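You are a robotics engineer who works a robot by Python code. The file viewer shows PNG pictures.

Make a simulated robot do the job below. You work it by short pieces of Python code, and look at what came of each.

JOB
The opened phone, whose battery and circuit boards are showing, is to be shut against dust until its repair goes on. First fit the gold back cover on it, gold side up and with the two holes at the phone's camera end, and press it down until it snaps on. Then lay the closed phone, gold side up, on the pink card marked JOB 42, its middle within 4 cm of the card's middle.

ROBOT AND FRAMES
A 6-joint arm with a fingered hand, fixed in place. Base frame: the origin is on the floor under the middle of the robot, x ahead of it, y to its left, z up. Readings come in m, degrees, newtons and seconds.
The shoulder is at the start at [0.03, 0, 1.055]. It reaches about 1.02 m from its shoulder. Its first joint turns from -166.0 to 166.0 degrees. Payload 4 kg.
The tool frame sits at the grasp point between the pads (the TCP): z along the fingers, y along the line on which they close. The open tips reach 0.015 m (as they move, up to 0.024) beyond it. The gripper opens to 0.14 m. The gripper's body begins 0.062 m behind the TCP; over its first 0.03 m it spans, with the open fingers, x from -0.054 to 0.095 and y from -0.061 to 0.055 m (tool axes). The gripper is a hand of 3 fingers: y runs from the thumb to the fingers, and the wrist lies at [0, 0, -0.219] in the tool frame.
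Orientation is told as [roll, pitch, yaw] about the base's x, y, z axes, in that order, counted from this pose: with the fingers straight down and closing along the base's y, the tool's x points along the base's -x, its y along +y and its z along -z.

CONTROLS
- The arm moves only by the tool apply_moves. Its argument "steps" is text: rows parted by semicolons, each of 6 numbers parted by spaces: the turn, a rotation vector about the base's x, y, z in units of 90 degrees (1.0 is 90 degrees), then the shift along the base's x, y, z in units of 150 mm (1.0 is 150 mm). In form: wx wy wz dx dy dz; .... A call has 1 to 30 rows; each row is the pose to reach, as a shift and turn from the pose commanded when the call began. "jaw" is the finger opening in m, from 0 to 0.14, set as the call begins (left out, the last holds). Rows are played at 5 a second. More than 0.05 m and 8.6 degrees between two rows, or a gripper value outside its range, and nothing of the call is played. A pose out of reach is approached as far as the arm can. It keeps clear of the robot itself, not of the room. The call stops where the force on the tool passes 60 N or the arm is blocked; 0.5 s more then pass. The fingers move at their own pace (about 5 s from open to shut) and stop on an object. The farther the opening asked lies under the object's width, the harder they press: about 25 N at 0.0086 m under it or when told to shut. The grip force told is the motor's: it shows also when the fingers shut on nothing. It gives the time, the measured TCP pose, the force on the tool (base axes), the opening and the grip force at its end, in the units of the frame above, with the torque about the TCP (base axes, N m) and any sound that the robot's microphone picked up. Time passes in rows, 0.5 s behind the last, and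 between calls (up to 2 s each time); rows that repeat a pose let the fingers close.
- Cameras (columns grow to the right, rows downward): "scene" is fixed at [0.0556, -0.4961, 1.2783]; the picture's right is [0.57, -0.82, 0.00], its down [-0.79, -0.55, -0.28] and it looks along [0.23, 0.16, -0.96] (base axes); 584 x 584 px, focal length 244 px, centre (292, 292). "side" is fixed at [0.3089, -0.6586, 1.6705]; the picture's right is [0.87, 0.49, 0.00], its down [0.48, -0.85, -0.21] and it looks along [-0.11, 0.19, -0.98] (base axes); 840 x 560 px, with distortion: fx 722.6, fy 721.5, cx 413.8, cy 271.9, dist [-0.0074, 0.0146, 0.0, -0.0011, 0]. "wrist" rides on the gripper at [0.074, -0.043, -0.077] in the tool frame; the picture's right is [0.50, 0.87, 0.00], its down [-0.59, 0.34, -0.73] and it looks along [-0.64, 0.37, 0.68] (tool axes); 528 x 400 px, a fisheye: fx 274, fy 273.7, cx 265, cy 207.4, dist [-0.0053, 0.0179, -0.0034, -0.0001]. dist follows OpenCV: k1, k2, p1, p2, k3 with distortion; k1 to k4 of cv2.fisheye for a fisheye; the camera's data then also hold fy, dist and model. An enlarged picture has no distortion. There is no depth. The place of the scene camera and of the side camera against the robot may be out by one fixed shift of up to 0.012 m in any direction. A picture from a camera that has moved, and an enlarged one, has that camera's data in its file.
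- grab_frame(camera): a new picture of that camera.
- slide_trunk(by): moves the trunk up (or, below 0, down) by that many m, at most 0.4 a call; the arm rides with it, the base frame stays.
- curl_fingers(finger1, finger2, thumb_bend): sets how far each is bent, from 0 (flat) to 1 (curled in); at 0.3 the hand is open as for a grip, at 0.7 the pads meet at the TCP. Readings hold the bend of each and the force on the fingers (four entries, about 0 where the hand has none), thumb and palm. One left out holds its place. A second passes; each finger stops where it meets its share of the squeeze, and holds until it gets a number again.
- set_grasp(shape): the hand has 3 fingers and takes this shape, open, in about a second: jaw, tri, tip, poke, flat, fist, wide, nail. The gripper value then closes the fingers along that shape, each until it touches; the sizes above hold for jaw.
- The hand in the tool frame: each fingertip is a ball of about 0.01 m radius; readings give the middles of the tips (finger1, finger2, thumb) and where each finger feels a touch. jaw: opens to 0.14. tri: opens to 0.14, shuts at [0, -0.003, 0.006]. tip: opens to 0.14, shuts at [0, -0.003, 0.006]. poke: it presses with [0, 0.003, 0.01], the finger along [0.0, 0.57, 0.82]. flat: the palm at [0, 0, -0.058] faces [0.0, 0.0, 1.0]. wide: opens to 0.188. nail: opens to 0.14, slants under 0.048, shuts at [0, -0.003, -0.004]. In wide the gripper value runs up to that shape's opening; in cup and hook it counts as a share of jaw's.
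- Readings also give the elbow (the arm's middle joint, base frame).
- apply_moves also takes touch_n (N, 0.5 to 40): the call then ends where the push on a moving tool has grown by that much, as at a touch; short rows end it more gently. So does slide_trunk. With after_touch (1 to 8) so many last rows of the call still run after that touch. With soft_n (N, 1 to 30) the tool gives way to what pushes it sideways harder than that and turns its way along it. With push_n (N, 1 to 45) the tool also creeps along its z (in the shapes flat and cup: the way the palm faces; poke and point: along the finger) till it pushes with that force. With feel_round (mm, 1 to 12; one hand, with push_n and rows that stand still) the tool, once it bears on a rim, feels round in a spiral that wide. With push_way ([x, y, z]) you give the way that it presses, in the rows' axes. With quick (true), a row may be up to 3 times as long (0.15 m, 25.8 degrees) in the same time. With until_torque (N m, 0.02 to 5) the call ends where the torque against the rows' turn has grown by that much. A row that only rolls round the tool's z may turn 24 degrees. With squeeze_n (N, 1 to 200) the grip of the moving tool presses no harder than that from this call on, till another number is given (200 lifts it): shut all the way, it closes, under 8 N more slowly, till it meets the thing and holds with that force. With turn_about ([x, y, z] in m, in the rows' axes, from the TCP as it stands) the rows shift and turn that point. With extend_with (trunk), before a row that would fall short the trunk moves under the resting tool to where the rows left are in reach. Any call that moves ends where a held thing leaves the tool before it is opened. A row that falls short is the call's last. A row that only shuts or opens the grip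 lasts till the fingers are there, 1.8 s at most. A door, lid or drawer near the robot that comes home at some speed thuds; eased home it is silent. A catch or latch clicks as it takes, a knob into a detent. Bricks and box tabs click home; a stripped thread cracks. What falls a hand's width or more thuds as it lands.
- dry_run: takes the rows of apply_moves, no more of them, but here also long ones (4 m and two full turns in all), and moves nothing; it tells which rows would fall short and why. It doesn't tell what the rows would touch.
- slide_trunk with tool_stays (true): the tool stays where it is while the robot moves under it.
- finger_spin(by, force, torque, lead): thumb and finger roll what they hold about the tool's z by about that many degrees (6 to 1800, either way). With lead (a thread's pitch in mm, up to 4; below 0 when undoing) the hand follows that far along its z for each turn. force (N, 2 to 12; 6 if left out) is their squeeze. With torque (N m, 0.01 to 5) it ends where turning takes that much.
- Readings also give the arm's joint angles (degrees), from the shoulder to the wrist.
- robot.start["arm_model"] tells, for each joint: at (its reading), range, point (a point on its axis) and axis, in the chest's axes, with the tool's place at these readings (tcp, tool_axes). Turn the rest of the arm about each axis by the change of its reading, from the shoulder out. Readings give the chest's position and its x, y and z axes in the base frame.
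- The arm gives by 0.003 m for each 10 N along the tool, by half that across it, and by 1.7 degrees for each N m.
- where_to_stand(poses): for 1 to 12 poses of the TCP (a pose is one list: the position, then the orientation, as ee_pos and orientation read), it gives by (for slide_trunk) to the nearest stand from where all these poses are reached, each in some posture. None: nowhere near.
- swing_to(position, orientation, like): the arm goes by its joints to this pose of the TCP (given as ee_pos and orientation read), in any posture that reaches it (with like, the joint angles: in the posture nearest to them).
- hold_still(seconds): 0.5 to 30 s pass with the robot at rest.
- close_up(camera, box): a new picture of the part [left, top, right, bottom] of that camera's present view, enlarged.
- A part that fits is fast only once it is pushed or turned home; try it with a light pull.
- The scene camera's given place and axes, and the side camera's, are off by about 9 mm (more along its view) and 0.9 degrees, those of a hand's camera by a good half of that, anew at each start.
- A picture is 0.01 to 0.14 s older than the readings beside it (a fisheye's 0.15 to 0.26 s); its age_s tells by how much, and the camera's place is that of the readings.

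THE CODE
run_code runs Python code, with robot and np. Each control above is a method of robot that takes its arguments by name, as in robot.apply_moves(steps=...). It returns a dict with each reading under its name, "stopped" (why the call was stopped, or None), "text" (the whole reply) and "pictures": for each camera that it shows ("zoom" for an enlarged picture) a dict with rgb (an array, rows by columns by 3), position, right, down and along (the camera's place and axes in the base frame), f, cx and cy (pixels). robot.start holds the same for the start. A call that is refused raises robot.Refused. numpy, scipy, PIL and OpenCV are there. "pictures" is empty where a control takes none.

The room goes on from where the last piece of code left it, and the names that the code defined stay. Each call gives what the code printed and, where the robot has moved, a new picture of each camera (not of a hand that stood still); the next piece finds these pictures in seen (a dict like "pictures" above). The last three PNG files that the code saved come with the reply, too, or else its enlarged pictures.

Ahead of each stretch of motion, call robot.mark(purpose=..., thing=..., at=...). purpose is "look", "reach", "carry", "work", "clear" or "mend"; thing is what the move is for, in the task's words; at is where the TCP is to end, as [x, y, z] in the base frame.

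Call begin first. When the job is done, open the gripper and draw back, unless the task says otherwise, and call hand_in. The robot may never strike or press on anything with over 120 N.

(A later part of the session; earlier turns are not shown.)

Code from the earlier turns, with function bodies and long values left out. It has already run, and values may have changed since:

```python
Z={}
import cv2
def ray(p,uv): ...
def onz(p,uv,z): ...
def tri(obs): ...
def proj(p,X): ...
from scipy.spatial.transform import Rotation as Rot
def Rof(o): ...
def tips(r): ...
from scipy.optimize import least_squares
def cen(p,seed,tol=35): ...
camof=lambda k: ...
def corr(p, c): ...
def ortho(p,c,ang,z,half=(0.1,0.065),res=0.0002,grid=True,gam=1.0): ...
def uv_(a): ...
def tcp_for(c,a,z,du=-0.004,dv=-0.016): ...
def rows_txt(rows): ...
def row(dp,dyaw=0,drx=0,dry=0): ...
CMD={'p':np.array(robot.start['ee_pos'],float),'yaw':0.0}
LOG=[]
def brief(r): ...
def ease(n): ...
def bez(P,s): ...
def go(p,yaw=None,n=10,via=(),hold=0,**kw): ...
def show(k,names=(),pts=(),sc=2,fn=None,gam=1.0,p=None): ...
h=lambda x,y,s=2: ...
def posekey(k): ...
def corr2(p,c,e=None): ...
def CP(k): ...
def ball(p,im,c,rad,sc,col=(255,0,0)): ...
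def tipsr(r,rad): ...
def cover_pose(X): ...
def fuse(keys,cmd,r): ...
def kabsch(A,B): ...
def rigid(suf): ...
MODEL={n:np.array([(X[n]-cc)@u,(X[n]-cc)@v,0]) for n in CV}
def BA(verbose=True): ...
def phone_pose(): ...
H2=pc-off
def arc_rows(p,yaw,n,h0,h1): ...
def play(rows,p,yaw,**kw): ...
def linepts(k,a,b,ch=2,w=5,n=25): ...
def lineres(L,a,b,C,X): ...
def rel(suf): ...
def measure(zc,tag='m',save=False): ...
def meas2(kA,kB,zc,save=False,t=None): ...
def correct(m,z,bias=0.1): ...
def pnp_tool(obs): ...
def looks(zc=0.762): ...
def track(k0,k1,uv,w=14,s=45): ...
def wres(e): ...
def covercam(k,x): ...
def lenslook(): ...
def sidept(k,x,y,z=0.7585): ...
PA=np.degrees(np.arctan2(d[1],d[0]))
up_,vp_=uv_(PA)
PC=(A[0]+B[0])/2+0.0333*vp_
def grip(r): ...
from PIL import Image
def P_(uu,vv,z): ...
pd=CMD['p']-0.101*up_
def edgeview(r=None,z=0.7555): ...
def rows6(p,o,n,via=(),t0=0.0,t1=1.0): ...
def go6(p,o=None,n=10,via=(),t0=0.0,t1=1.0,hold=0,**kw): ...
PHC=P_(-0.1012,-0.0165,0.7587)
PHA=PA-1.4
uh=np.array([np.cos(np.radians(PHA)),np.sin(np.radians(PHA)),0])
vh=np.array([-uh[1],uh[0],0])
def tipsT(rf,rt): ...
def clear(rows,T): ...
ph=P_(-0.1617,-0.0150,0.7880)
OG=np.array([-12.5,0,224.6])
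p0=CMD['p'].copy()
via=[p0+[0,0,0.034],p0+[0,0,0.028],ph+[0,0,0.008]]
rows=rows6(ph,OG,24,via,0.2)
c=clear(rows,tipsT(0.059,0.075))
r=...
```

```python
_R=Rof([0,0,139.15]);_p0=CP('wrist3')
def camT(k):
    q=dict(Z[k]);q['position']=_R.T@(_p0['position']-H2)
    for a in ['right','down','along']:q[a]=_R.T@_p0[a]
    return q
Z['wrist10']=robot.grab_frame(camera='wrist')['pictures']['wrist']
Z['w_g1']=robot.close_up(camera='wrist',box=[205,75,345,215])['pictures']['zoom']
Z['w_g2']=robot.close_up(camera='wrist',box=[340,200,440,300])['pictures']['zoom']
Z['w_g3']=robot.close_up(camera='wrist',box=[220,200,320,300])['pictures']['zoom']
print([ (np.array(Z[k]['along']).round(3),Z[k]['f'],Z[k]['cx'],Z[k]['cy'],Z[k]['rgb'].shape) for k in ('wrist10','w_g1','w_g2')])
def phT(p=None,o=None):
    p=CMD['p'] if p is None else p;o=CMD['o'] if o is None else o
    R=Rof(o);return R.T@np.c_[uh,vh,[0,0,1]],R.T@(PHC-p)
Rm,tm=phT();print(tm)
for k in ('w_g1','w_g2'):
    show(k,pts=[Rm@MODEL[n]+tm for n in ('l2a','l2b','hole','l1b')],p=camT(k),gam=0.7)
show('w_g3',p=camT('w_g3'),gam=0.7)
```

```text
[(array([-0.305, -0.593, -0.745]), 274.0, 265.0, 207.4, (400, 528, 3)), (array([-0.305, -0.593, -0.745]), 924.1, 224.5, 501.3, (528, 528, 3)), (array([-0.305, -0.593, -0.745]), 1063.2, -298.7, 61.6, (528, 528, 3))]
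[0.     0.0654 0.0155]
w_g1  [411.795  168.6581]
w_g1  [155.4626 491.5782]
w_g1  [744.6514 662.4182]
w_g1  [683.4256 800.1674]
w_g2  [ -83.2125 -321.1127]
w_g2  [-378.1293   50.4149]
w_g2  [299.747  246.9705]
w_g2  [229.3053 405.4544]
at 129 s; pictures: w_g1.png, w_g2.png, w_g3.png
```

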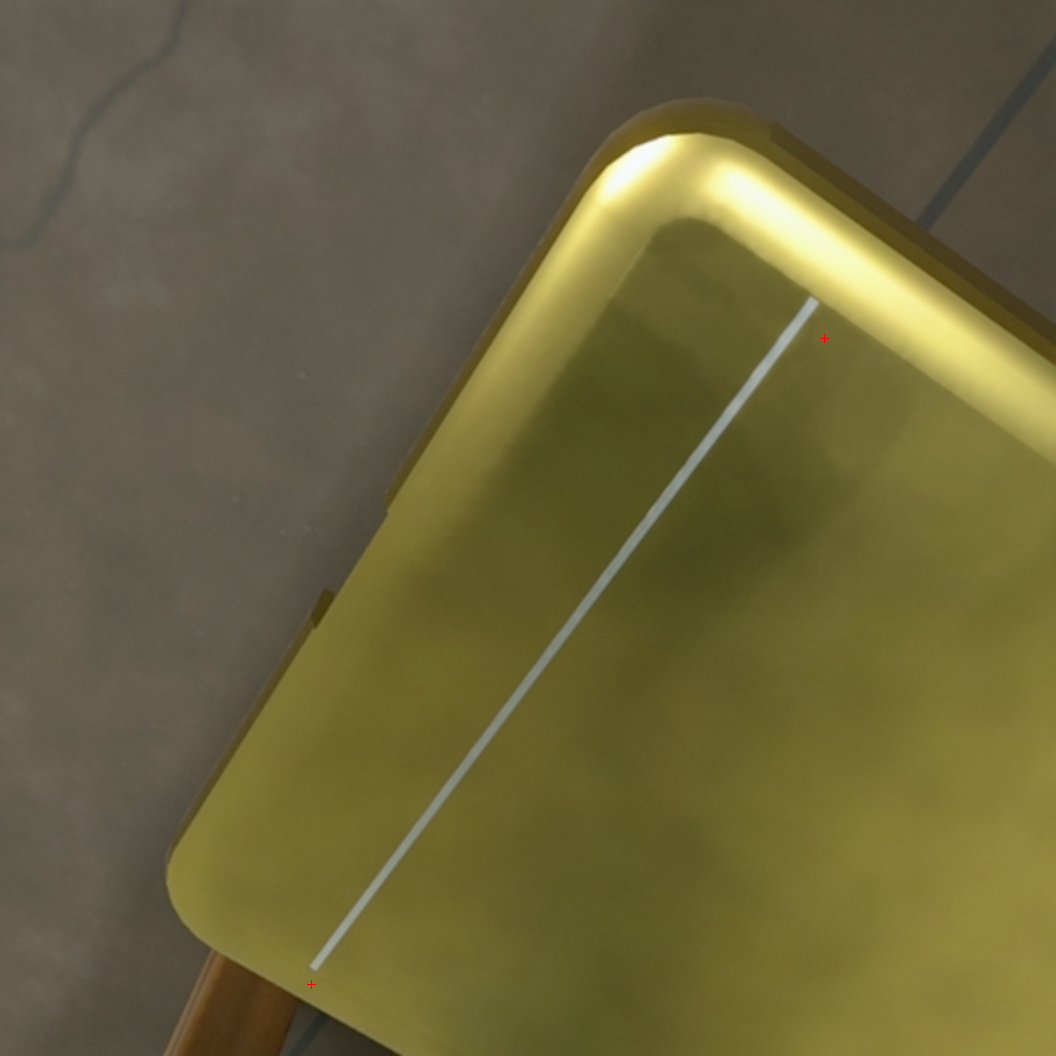

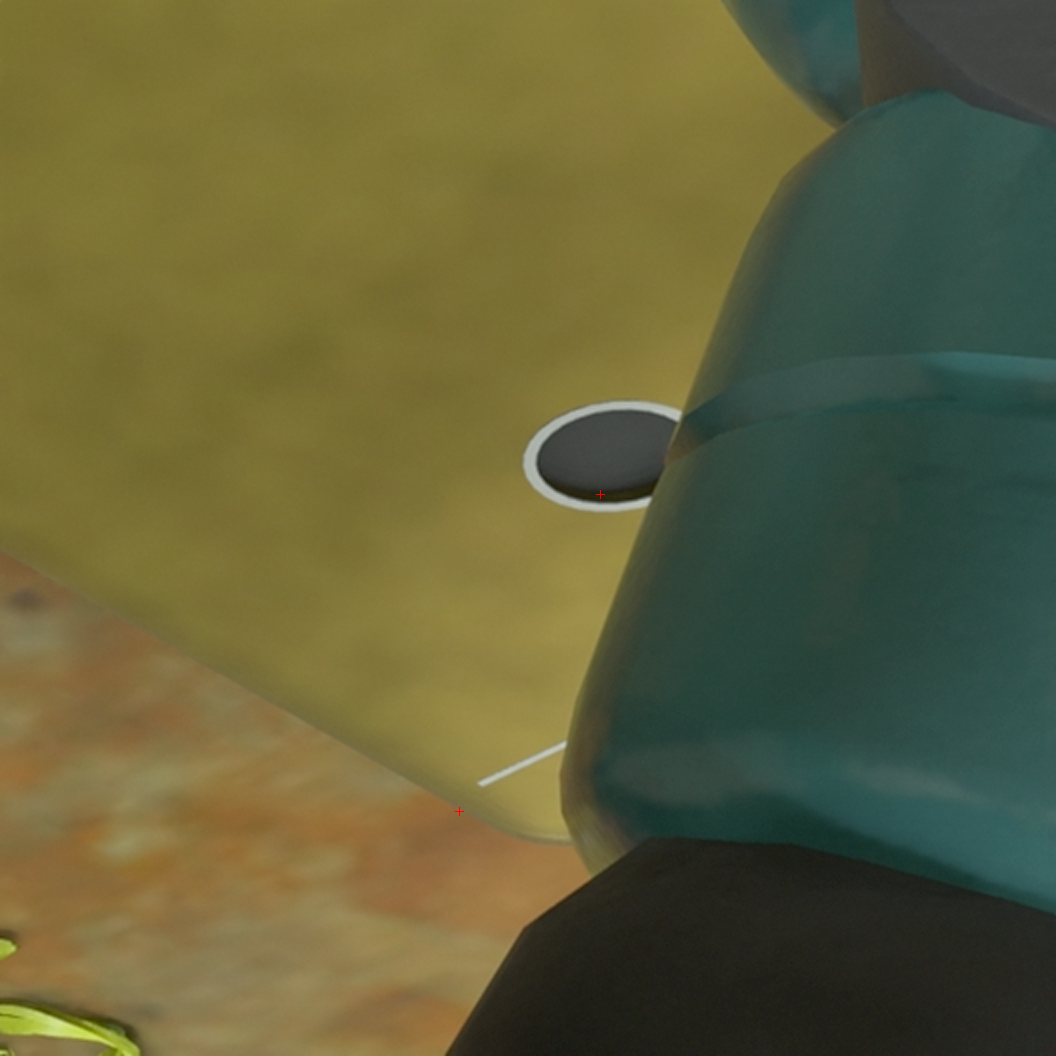

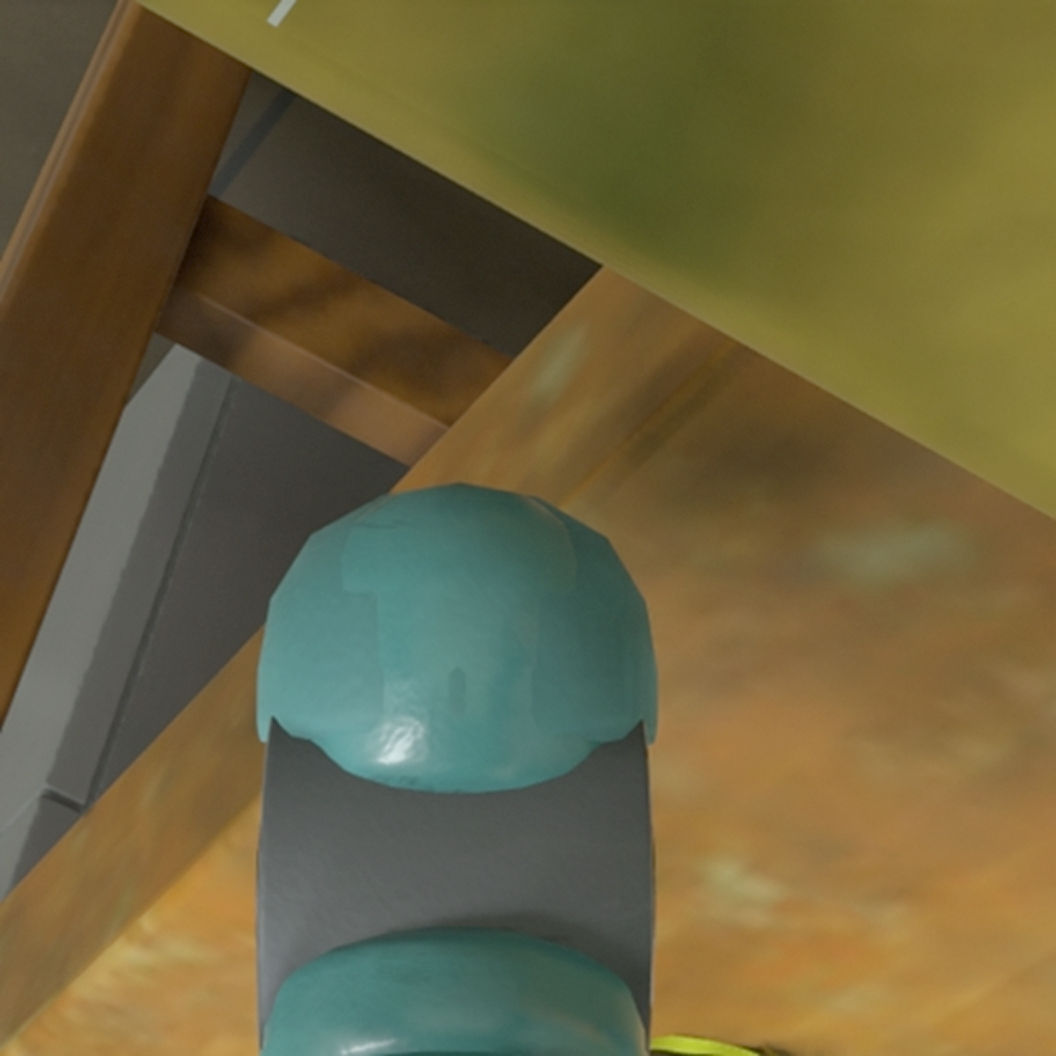

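```python
def h2(x,y): return np.array([(x+0.5)/2-0.5,(y+0.5)/2-0.5])
def pnpT(obs,R0_,t0_,wrot=1.0):
    def res(x):
        Rm=R0_@Rot.from_rotvec(x[:3]).as_matrix()
        return np.concatenate([proj(camT(k),Rm@MODEL[n]+x[3:])[0]-uv for n,k,uv in obs]+[np.degrees(x[:3])*wrot])
    s=least_squares(res,[0,0,0,*t0_],x_scale=0.01)
    Rm=R0_@Rot.from_rotvec(s.x[:3]).as_matrix()
    print('rot',np.degrees(s.x[:3]),'t',s.x[3:]*1000,'res',s.fun.round(1),'TCP in phone',-Rm.T@s.x[3:]*1000)
    return Rm,s.x[3:]
obs=[('l2a','w_g1',h2(813,299)),('l2b','w_g1',h2(313,969)),('hole','w_g2',h2(614,456)),('l1b','w_g2',h2(479,784))]
for w in (0.01,2,20):
    R1,t1=pnpT(obs,Rm,tm,w)
    print(((np.array(r['fingertips'])-t1)@R1*1000).round(1),((tipsT(0.0595,0.075)-t1)@R1*1000).round(1))
print('expected',-Rm.T@tm*1000)
```

```text
rot [-0.7688  0.2154  0.9005] t [ 1.9021 64.5872 17.0159] res [ 0.2  0.3 -0.3 -0.3 -0.1 -0.3  0.2  0.2 -0.   0.   0. ] TCP in phone [-59.514   -1.3503  30.3466]
[[ -29.6   50.1   19.6]
 [ -32.   -52.6   16.9]
 [-133.9    0.1   41.5]] [[ -30.9   49.9   18.8]
 [ -32.6  -53.2   17.5]
 [-134.1   -0.3   40.4]]
rot [-0.5238  0.2299  0.875 ] t [ 1.9592 64.5021 16.8848] res [ 0.2  0.4 -0.5 -0.7  0.1  0.2  0.1 -0.1 -1.   0.5  1.8] TCP in phone [-59.4658  -1.3029  30.1923]
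[[ -29.6   50.1   19.2]
 [ -31.9  -52.6   17. ]
 [-133.9    0.2   41.3]] [[ -30.9   49.9   18.5]
 [ -32.5  -53.1   17.5]
 [-134.    -0.2   40.3]]
rot [-0.0118  0.0867  0.307 ] t [ 1.969  64.3518 16.5334] res [ 4.9 -0.9 -0.8 -4.3 -1.5  3.6 -4.3  1.4 -0.2  1.7  6.1] TCP in phone [-59.3038  -1.6313  29.9797]
[[ -30.    50.    18.5]
 [ -31.3  -52.8   17.2]
 [-133.7   -0.8   41.2]] [[ -31.2   49.7   17.7]
 [ -31.8  -53.3   17.7]
 [-133.8   -1.2   40.2]]
expected [-60.5186   0.0214  29.3   ]
at 129 s; pictures: none, as the robot has not moved
```

```python
R1,t1=pnpT(obs,Rm,tm,2)
def camP(k,R1,t1):
    q=camT(k);q['position']=R1.T@(q['position']-t1)
    for a in ['right','down','along']:q[a]=R1.T@q[a]
    return q
e=[onz(camP('w_g3',R1,t1),h2(*uv),-0.0081) for uv in ((730,345),(570,500),(250,815))];print(np.array(e)*1000)
eu=e[0][0]
if -0.024<eu<-0.019:
    pg=CMD['p']+(eu-0.0112+0.0317)*uh+0.0016*vh+np.array([0,0,-0.0242])
    og=CMD['o']+np.array([0,-0.4,0.85])
    # check of the sign of the levelling turn
    Rw=Rof(CMD['o'])@R1;tw=CMD['p']+Rof(CMD['o'])@t1
    Q=(pg+tipsT(0.0595,0.027)@Rof(og).T-tw)@Rw*1000;print(Q.round(1))
    assert abs(Q[0,2]-Q[1,2])<0.7
    r=robot.curl_fingers(thumb_bend=0.60);LOG.append(r);brief(r)
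    r=go6(pg,og,10,via=[pg+[0,0,0.020]],t1=0.5,touch_n=1.8)
    edgeview(r)
```

```text
rot [-0.5238  0.2299  0.875 ] t [ 1.9592 64.5021 16.8848] res [ 0.2  0.4 -0.5 -0.7  0.1  0.2  0.1 -0.1 -1.   0.5  1.8] TCP in phone [-59.4658  -1.3029  30.1923]
[[ -22.2736  -45.1573   -8.1   ]
 [ -22.062   -65.0942   -8.1   ]
 [ -21.2078 -115.8086   -8.1   ]]
[[-33.3  52.1  -6.1]
 [-33.4 -51.   -6.3]
 [-88.8   0.6   5.9]]
{'stopped': None, 'time_s': 130.3, 'ee_pos': [0.3368, -0.4274, 0.7891], 'orientation': [-12.5, 0.3, -135.6], 'force': [0.5, -0.2, -0.1], 'wrist_torque': [-0.05, -0.02, 0.01], 'opening': 0.0761, 'gripper_force': 0.1, 'bend': [0.42, 0.42, 0.53], 'finger forces': [0.0, 0.1, 0.1, 0.1, 0.1, 0.0], 'fingertips': [[0.0518, 0.0308, 0.005], [-0.051, 0.0304, 0.0064], [0.0005, -0.0453, 0.0076]]}
['mean force: [0.24, -0.11, -0.27]', 'joint angles: [53.7, 51.5, 0.0, 146.0, -1.5, 102.4, -8.2]', 'elbow: [0.2005, -0.2273, 1.2797]', 'trunk travel left (down, up): [-0.054, 0.536]', 'chest position: [-0.0005, -0.0005, 1.0549]']
{'stopped': None, 'time_s': 132.6, 'ee_pos': [0.3371, -0.4244, 0.7638], 'orientation': [-12.6, -0.2, -134.6], 'force': [-0.6, 0.2, 0.1], 'wrist_torque': [-0.02, 0.02, -0.04], 'opening': 0.0621, 'gripper_force': 0.1, 'bend': [0.42, 0.42, 0.6], 'finger forces': [0.0, 0.1, 0.1, 0.0, 0.1, 0.0], 'fingertips': [[0.0518, 0.0308, 0.005], [-0.051, 0.0304, 0.0064], [0.0007, -0.0278, 0.0063]]}
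['joint angles: [53.3, 54.5, 0.0, 148.9, -2.1, 102.4, -8.8]', 'elbow: [0.2053, -0.2388, 1.2648]', "joints allow a turn about the tool's z of: [180.0, -160.0]", 'trunk travel left (down, up): [-0.054, 0.536]', 'chest position: [-0.0005, -0.0005, 1.0549]']
[[-0.1328  0.0378  0.752 ]
 [-0.1346 -0.065   0.7511]
 [-0.1909 -0.0126  0.7637]]
at 133 s; pictures: scene, wrist, side, o1.png, o2.png
```

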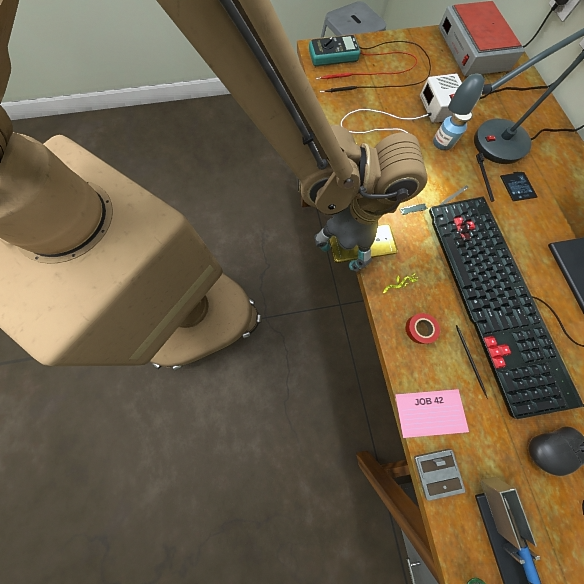

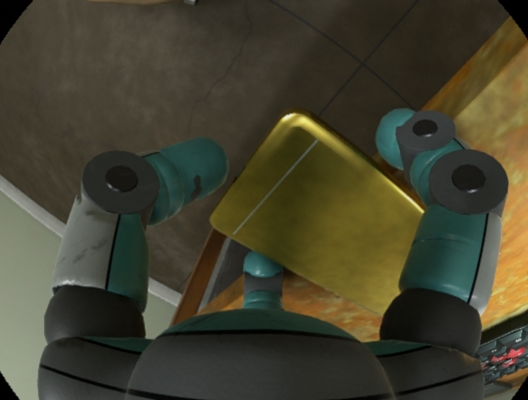

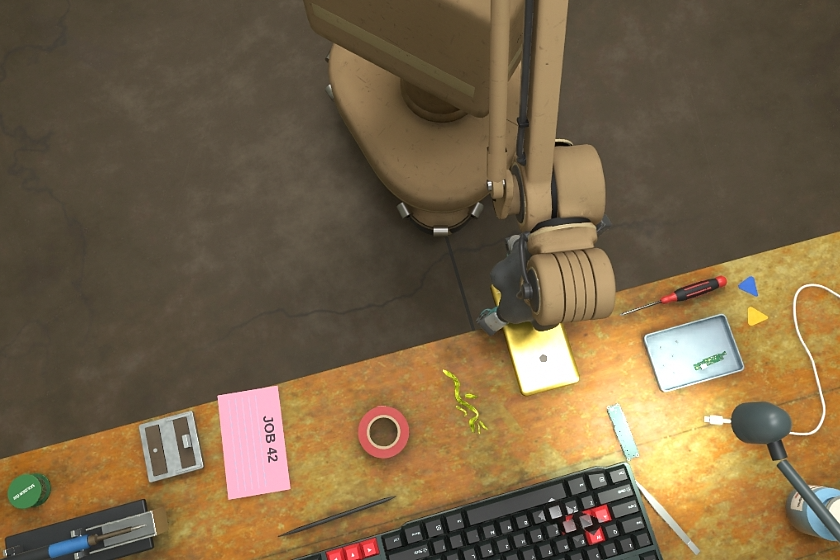

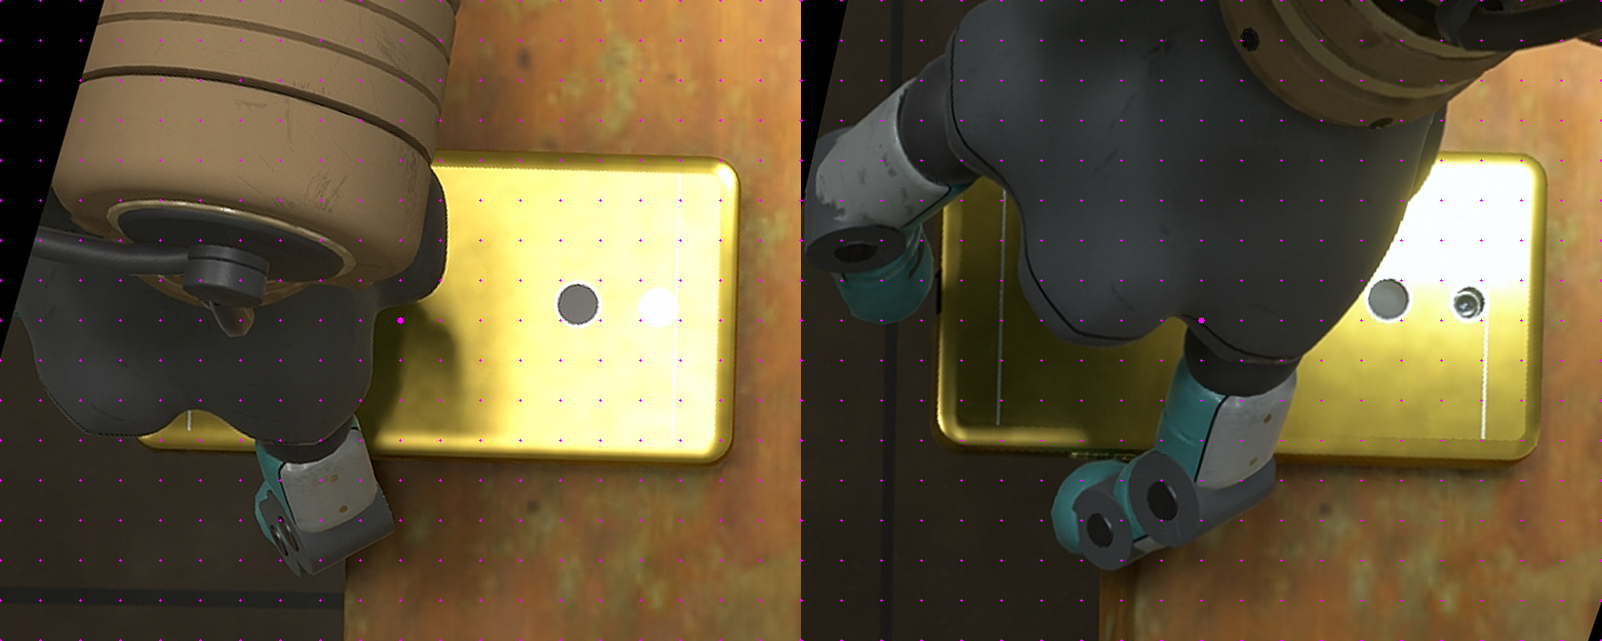

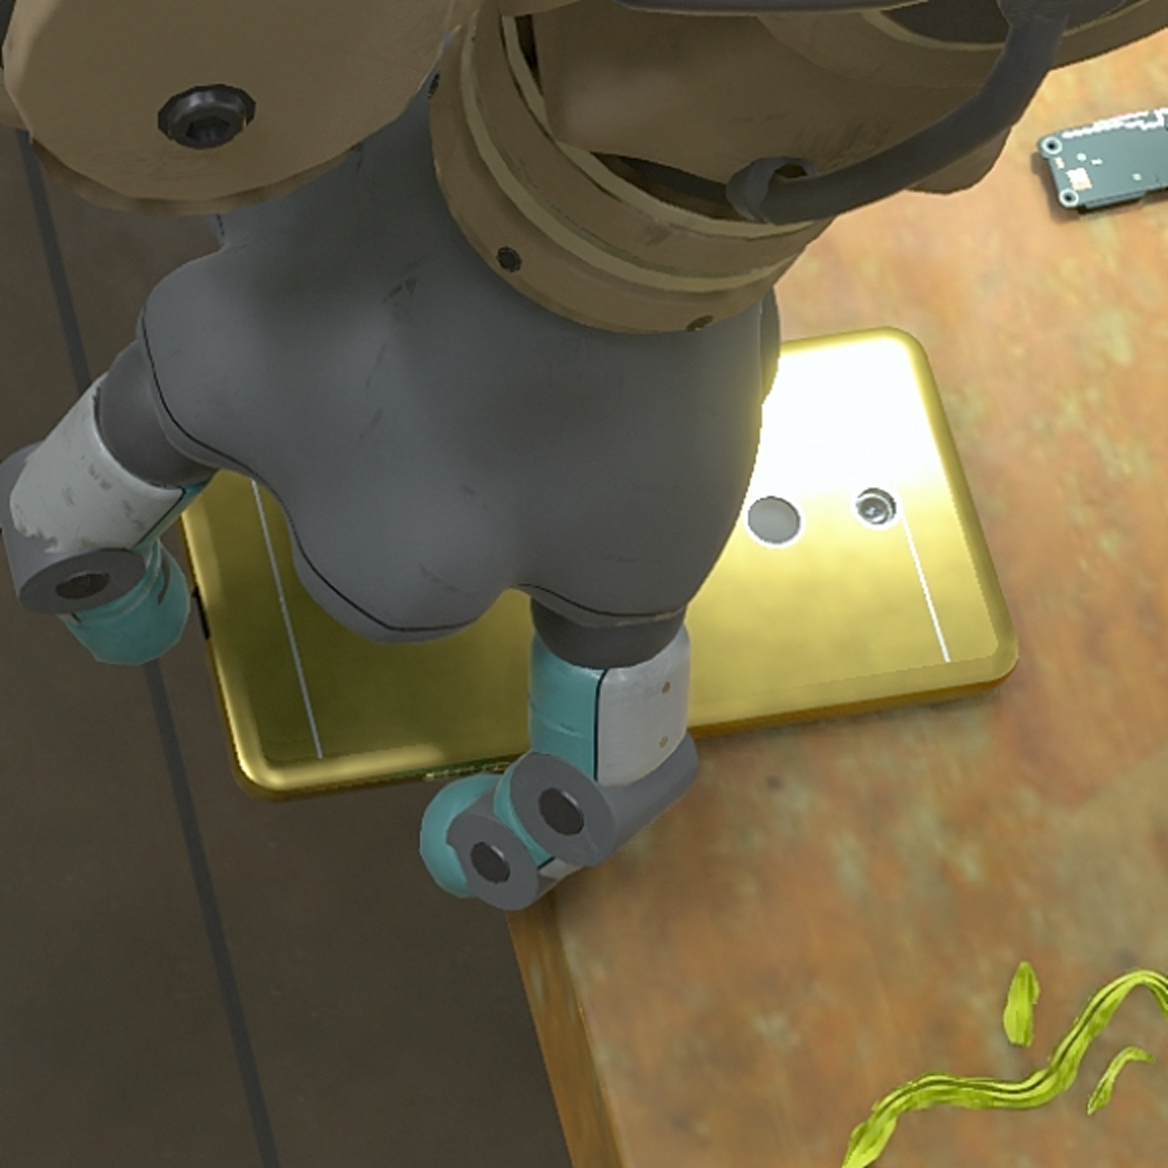

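```python
def wlook():
    Z['w_g1']=robot.close_up(camera='wrist',box=[190,100,340,250])['pictures']['zoom']
    Z['w_g2']=robot.close_up(camera='wrist',box=[320,95,440,215])['pictures']['zoom']
    Z['w_g3']=robot.close_up(camera='wrist',box=[220,200,400,330])['pictures']['zoom']
wlook()
Rq=Rof(CMD['o']).T@Rw;tq=Rof(CMD['o']).T@(tw-CMD['p'])
show('w_g1',pts=[Rq@MODEL[n]+tq for n in ('l2a','l2b')],p=camT('w_g1'),gam=0.7)
show('w_g2',p=camT('w_g2'),gam=0.7)
show('c_ph',gam=0.7)
```

```text
w_g1  [435.2136 152.4051]
w_g1  [161.2119 473.3155]
at 133 s; pictures: w_g1.png, w_g2.png, c_ph.png
```

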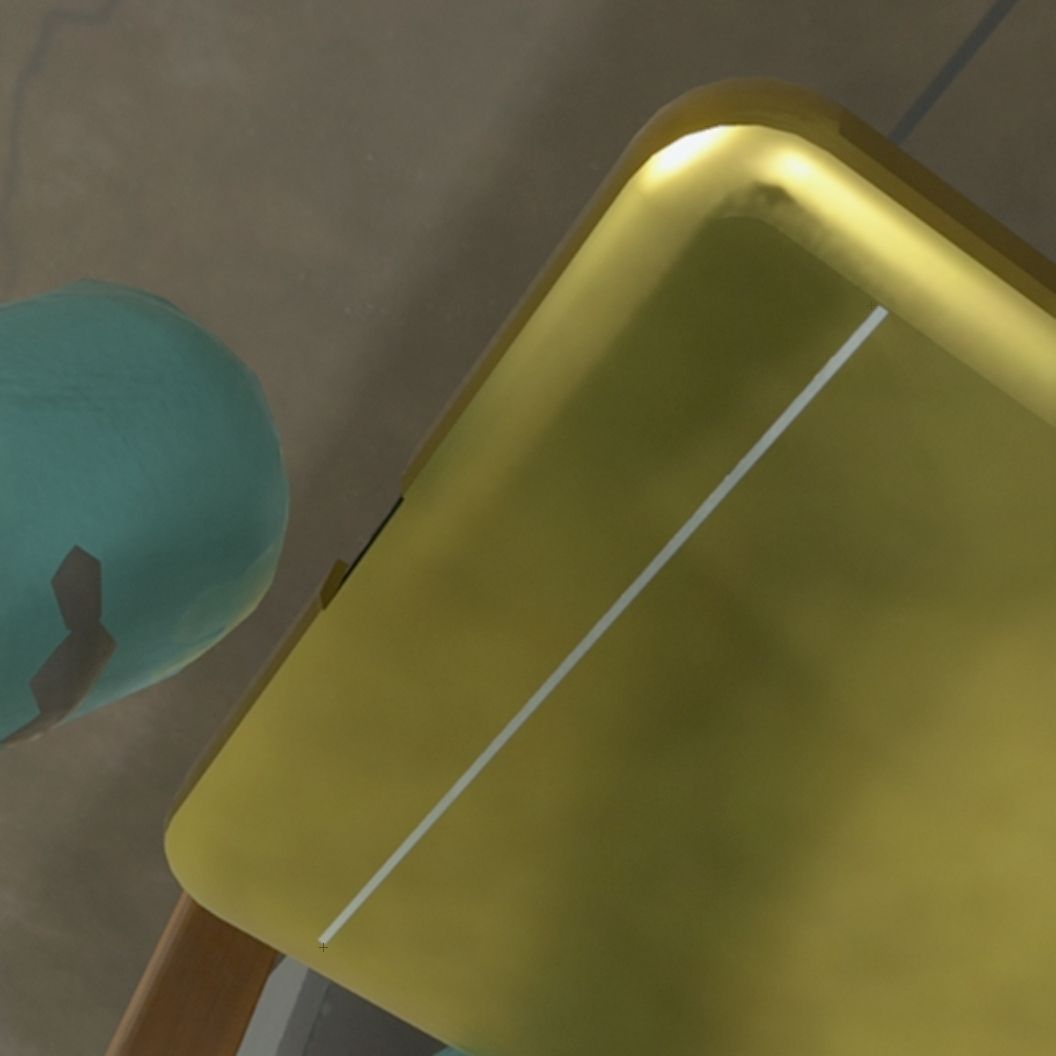

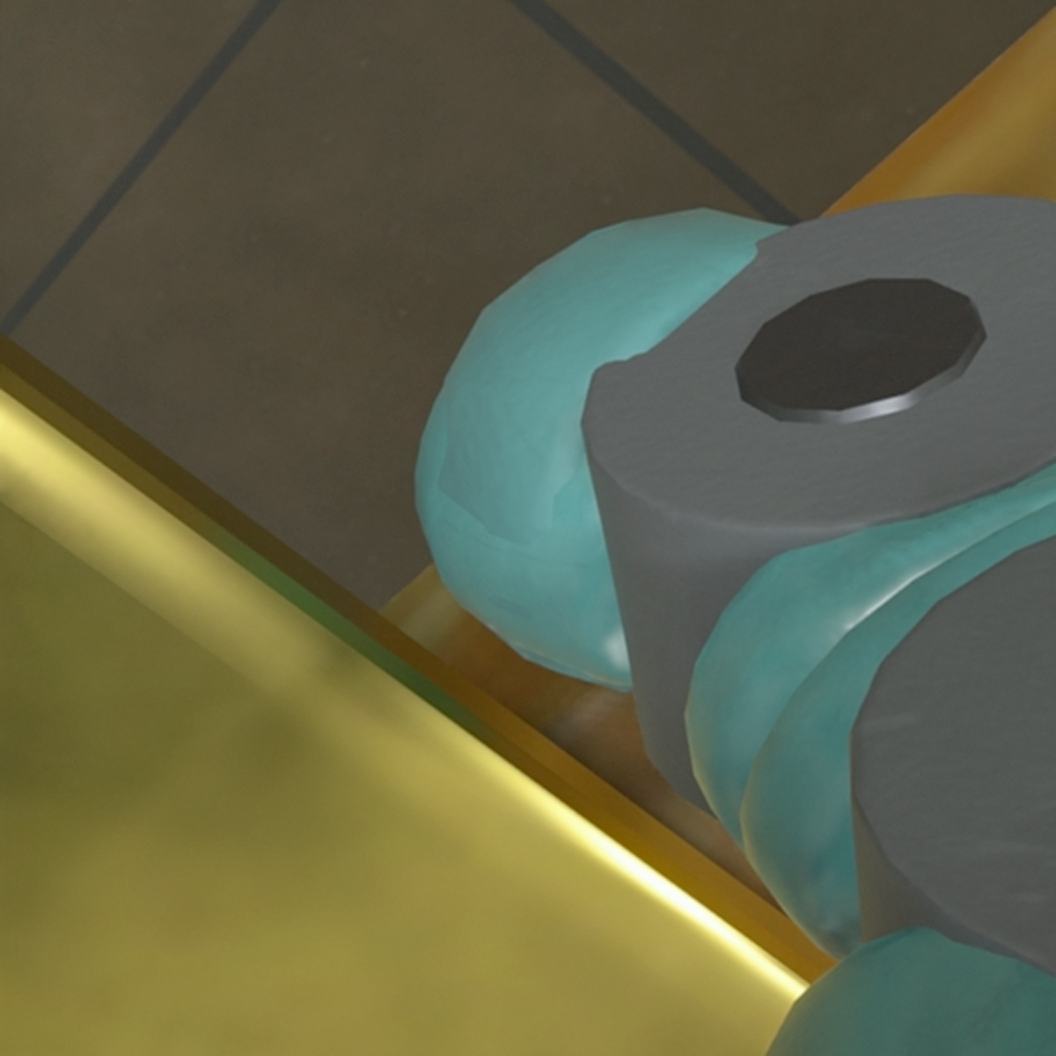

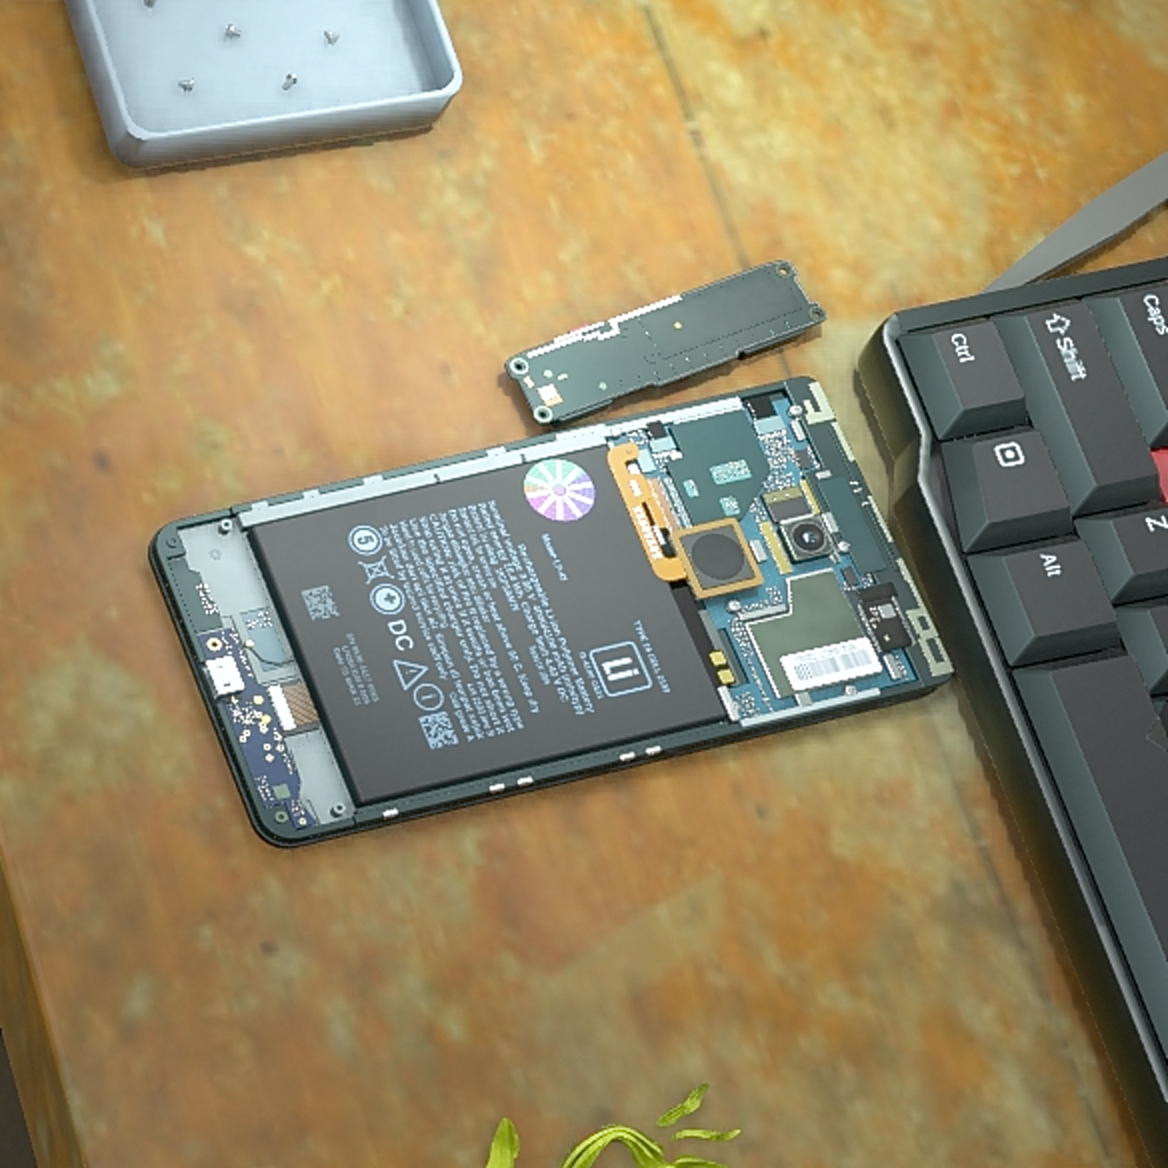

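```python
obs=[('l2a','w_g1',h2(883,311)),('l2b','w_g1',h2(321,943))]
R2,t2=pnpT(obs,Rq,tq,50)
print(((np.array(r['fingertips'])-t2)@R2*1000).round(1),((tipsT(0.0595,0.027)-t2)@R2*1000).round(1),((tipsT(0.0527,0.02)-t2)@R2*1000).round(1))
for k in ('w_g1','w_g2','w_g3'): Z[k+'_ref']=Z[k]
```

```text
rot [ 0.0035 -0.     -0.0127] t [-0.3316 61.3248 -7.2639] res [-2.3 -1.9  3.3  2.8  0.2 -0.  -0.6] TCP in phone [-61.4678   0.3605   5.9317]
[[-32.4  52.2  -5.4]
 [-33.2 -50.6  -6.9]
 [-90.    1.1   5.7]] [[-33.6  51.9  -6.1]
 [-33.7 -51.2  -6.4]
 [-89.1   0.4   5.8]] [[-37.   46.   -5.4]
 [-37.  -45.3  -5.6]
 [-82.3   0.4   4.3]]
at 133 s; pictures: none, as the robot has not moved
```

```python
r=robot.curl_fingers(finger1=0.51,finger2=0.51);LOG.append(r);brief(r)
r=go6(CMD['p'],n=5,squeeze_n=24)
def wshow():
    wlook()
    ims=[np.hstack([cv2.resize(Z[k+s]['rgb'],(528,528)) for k in ('w_g1','w_g2','w_g3')]) for s in ('_ref','')]
    Image.fromarray(((np.vstack(ims)/255.)**0.7*255).astype(np.uint8)).save('o3.png')
edgeview(r);wshow()
```

```text
{'stopped': None, 'time_s': 133.5, 'ee_pos': [0.3372, -0.4245, 0.7638], 'orientation': [-12.6, -0.2, -134.6], 'force': [0.2, -0.3, -0.1], 'wrist_torque': [0.02, 0.01, -0.03], 'opening': 0.0576, 'gripper_force': 2.9, 'bend': [0.45, 0.45, 0.6], 'finger forces': [2.6, 2.5, 0.0, 0.1, 0.0, 0.0], 'fingertips': [[0.0463, 0.027, 0.0054], [-0.0482, 0.0274, 0.0063], [0.0007, -0.0278, 0.0063]]}
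['mean force: [0.15, -0.37, -0.1]', 'touch: [[0.0393, 0.027, 0.0051], [-0.0382, 0.0277, 0.0067], -]', 'joint angles: [53.3, 54.6, 0.0, 148.9, -2.1, 102.4, -8.8]', 'elbow: [0.2053, -0.2388, 1.2648]', 'trunk travel left (down, up): [-0.054, 0.536]', 'chest position: [-0.0005, -0.0005, 1.0549]']
{'stopped': None, 'time_s': 134.6, 'ee_pos': [0.3371, -0.4244, 0.7638], 'orientation': [-12.6, -0.2, -134.6], 'force': [0.0, -0.4, -0.6], 'wrist_torque': [0.01, 0.01, -0.01], 'opening': 0.0571, 'gripper_force': 2.2, 'bend': [0.45, 0.44, 0.6], 'finger forces': [2.7, 2.8, 0.0, 0.0, 0.1, 0.0], 'fingertips': [[0.0463, 0.027, 0.0054], [-0.0482, 0.0274, 0.0063], [0.0007, -0.0278, 0.0063]]}
['mean force: [-0.18, 0.02, -0.07]', 'touch: [[0.0379, 0.0264, 0.0063], [-0.0393, 0.0284, 0.0058], -]', 'joint angles: [53.3, 54.6, 0.0, 148.9, -2.1, 102.4, -8.8]', 'elbow: [0.2053, -0.2388, 1.2648]', "joints allow a turn about the tool's z of: [180.0, -160.0]", 'trunk travel left (down, up): [-0.054, 0.536]', 'chest position: [-0.0005, -0.0005, 1.0549]']
[[-0.1367  0.0324  0.7525]
 [-0.1375 -0.0621  0.7518]
 [-0.1909 -0.0126  0.7637]]
at 135 s; pictures: scene, wrist, side, o1.png, o2.png, o3.png
```

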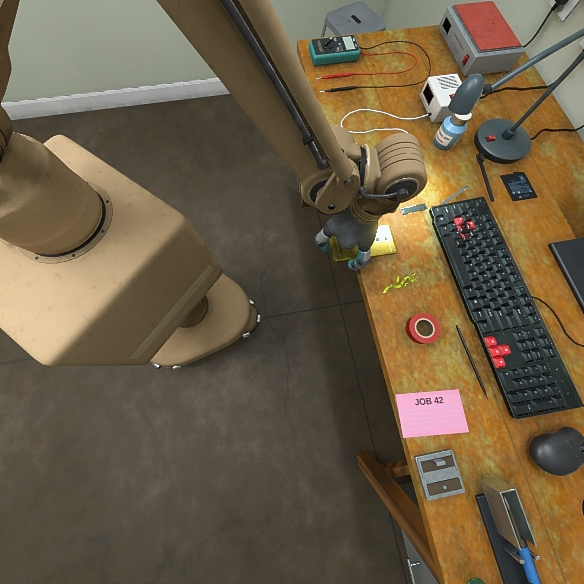

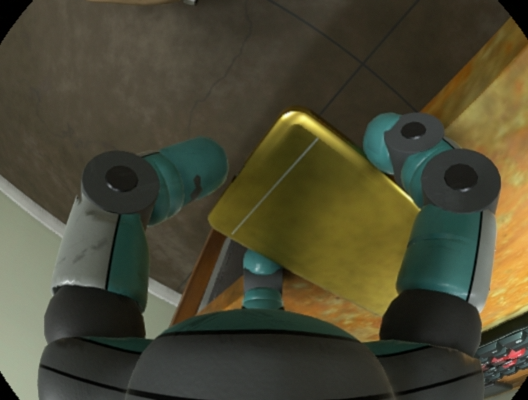

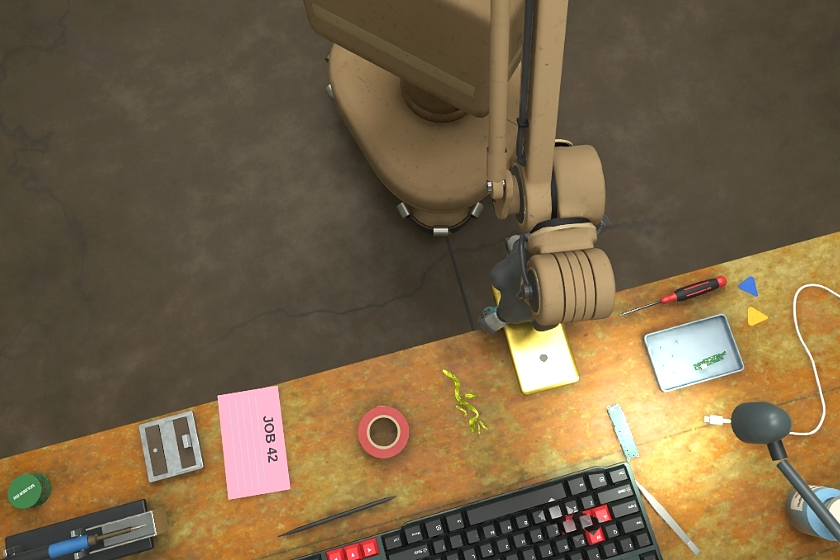

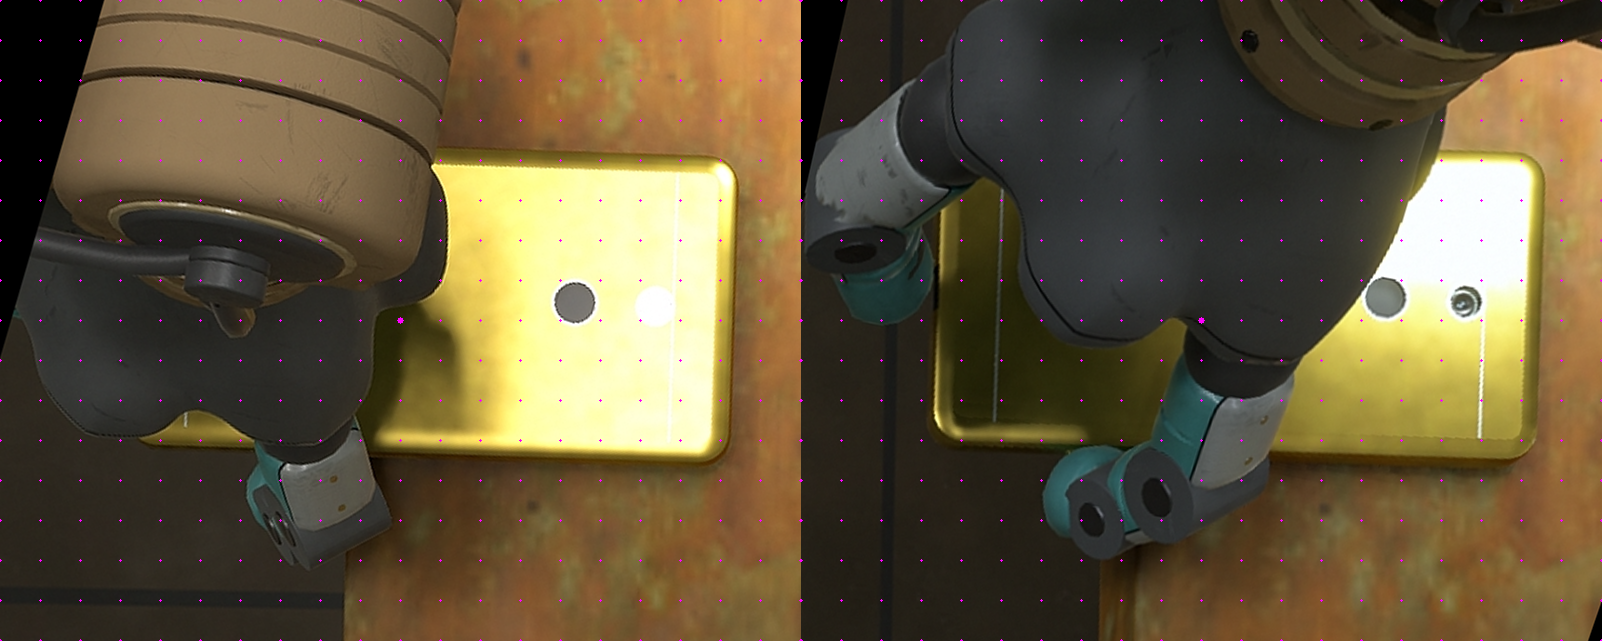

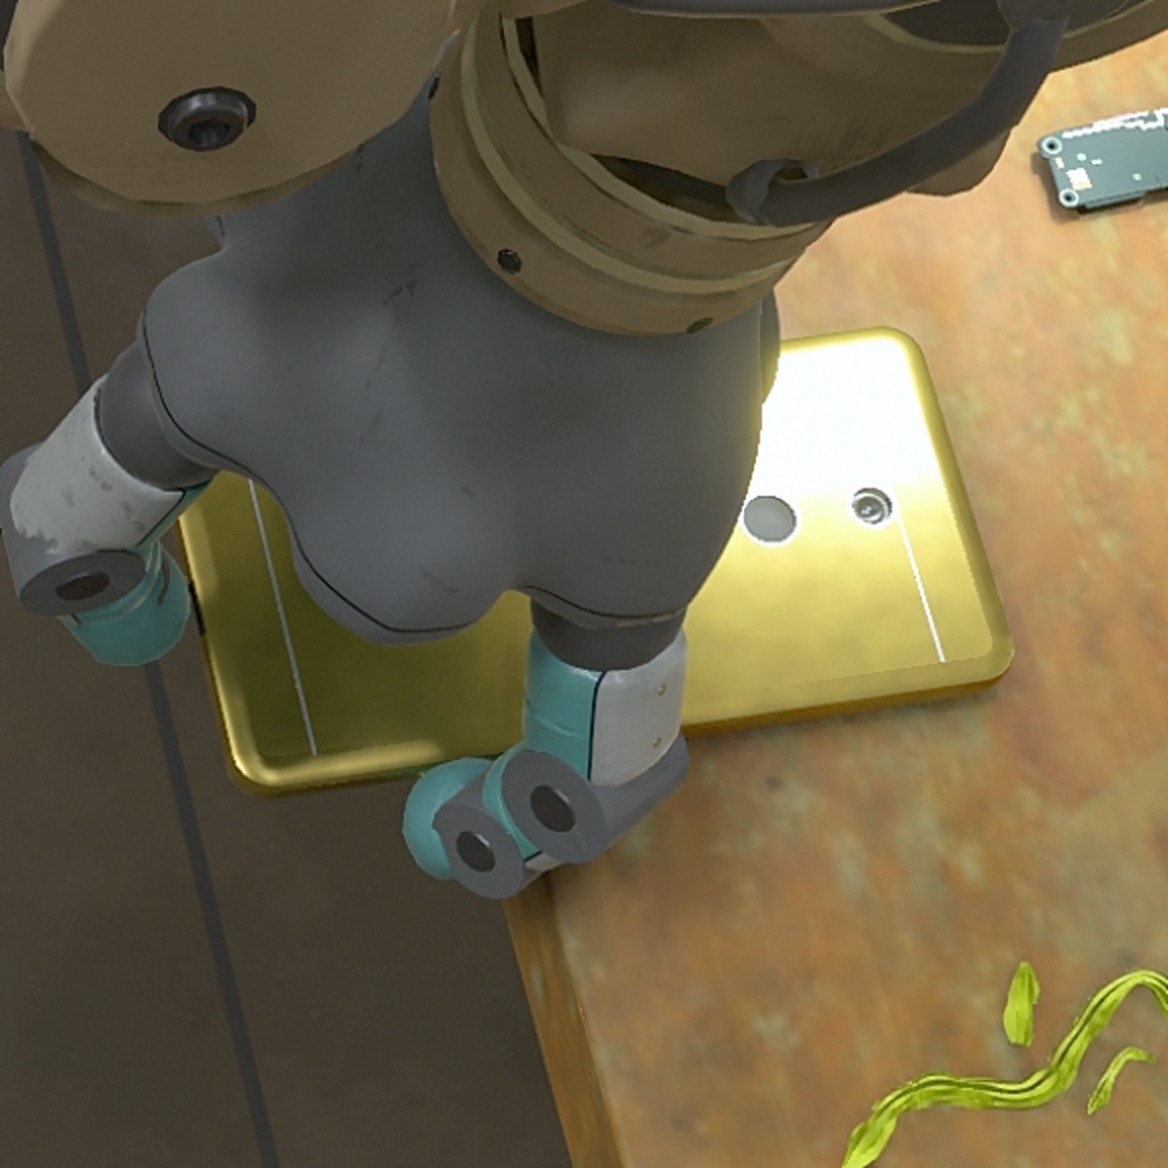

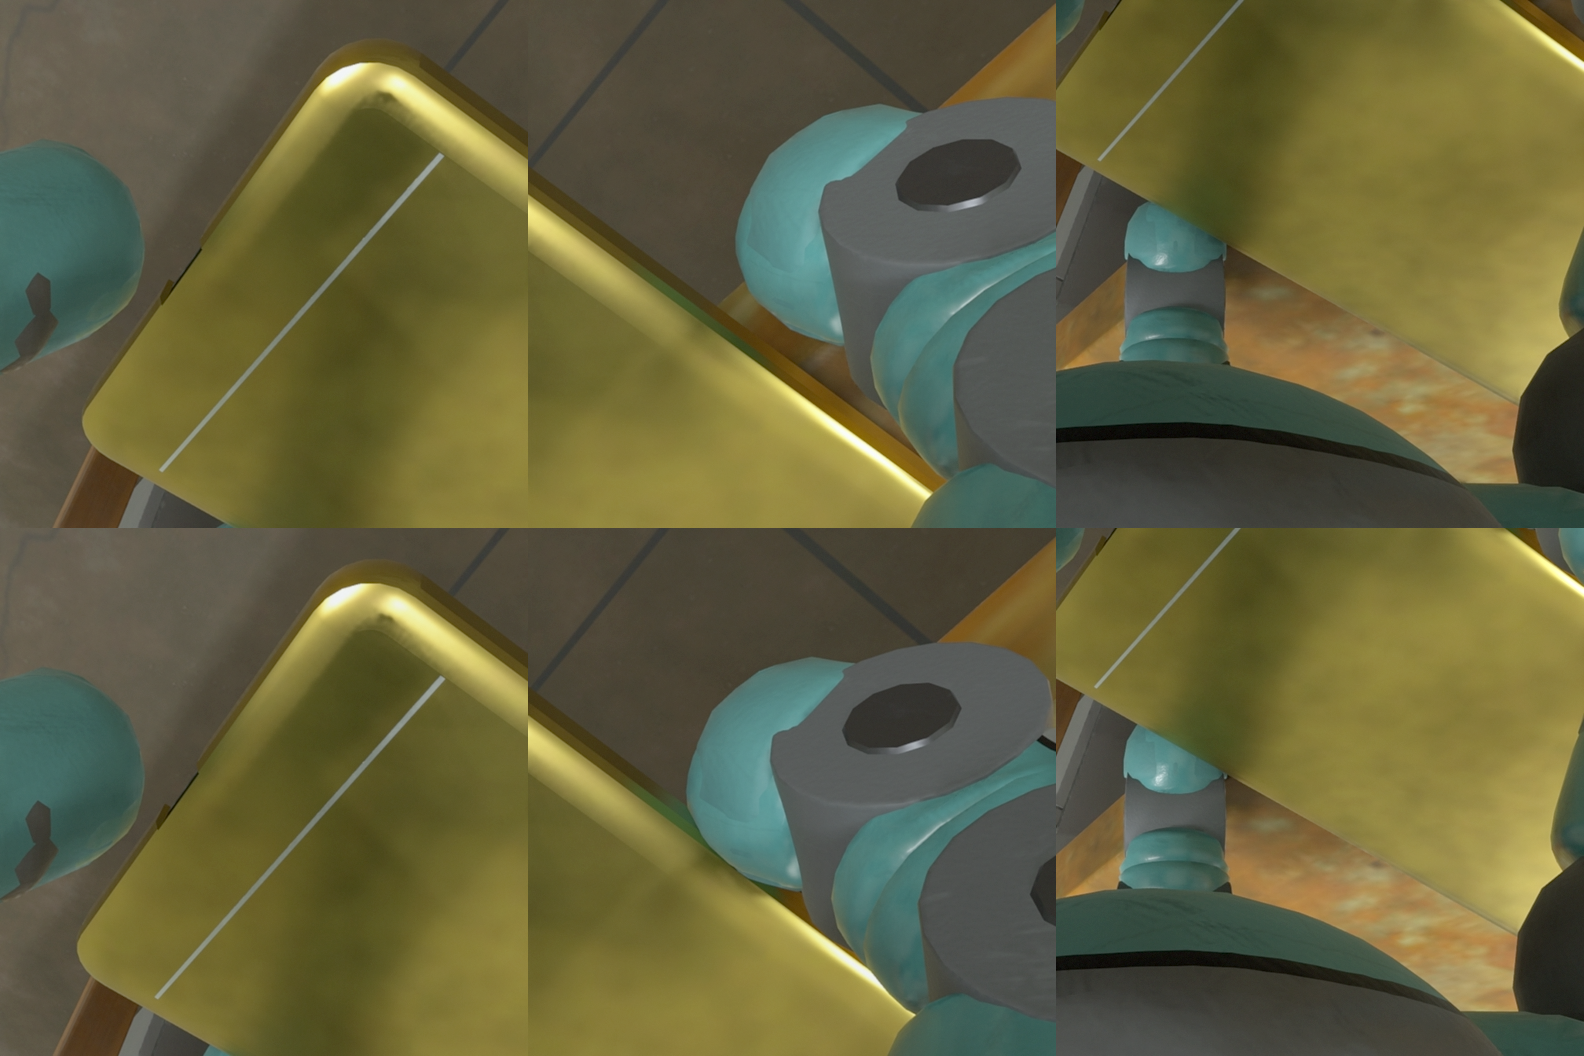

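```python
r=robot.curl_fingers(finger1=0.57,finger2=0.57);LOG.append(r);brief(r)
edgeview(r);wshow()
```

```text
{'stopped': None, 'time_s': 135.5, 'ee_pos': [0.3363, -0.4248, 0.7657], 'orientation': [-12.5, -0.2, -134.7], 'force': [0.6, -0.6, 2.1], 'wrist_torque': [-0.02, -0.05, -0.02], 'opening': 0.0568, 'gripper_force': 7.3, 'bend': [0.45, 0.45, 0.6], 'finger forces': [7.2, 7.5, 0.1, 0.0, 0.0, 0.1], 'fingertips': [[0.0472, 0.0273, 0.0069], [-0.0465, 0.0267, 0.0066], [0.0007, -0.0278, 0.0063]]}
['mean force: [0.29, -0.38, 1.31]', 'touch: [[0.039, 0.0274, 0.0067], [-0.0385, 0.0275, 0.0067], -]', 'joint angles: [53.3, 54.4, 0.0, 148.8, -2.1, 102.3, -8.8]', 'elbow: [0.2064, -0.2369, 1.2689]', 'trunk travel left (down, up): [-0.054, 0.536]', 'chest position: [-0.0006, -0.0004, 1.0549]']
[[-0.1369  0.0324  0.7529]
 [-0.1386 -0.0613  0.7536]
 [-0.1911 -0.0134  0.7656]]
at 136 s; pictures: scene, wrist, side, o1.png, o2.png, o3.png
```

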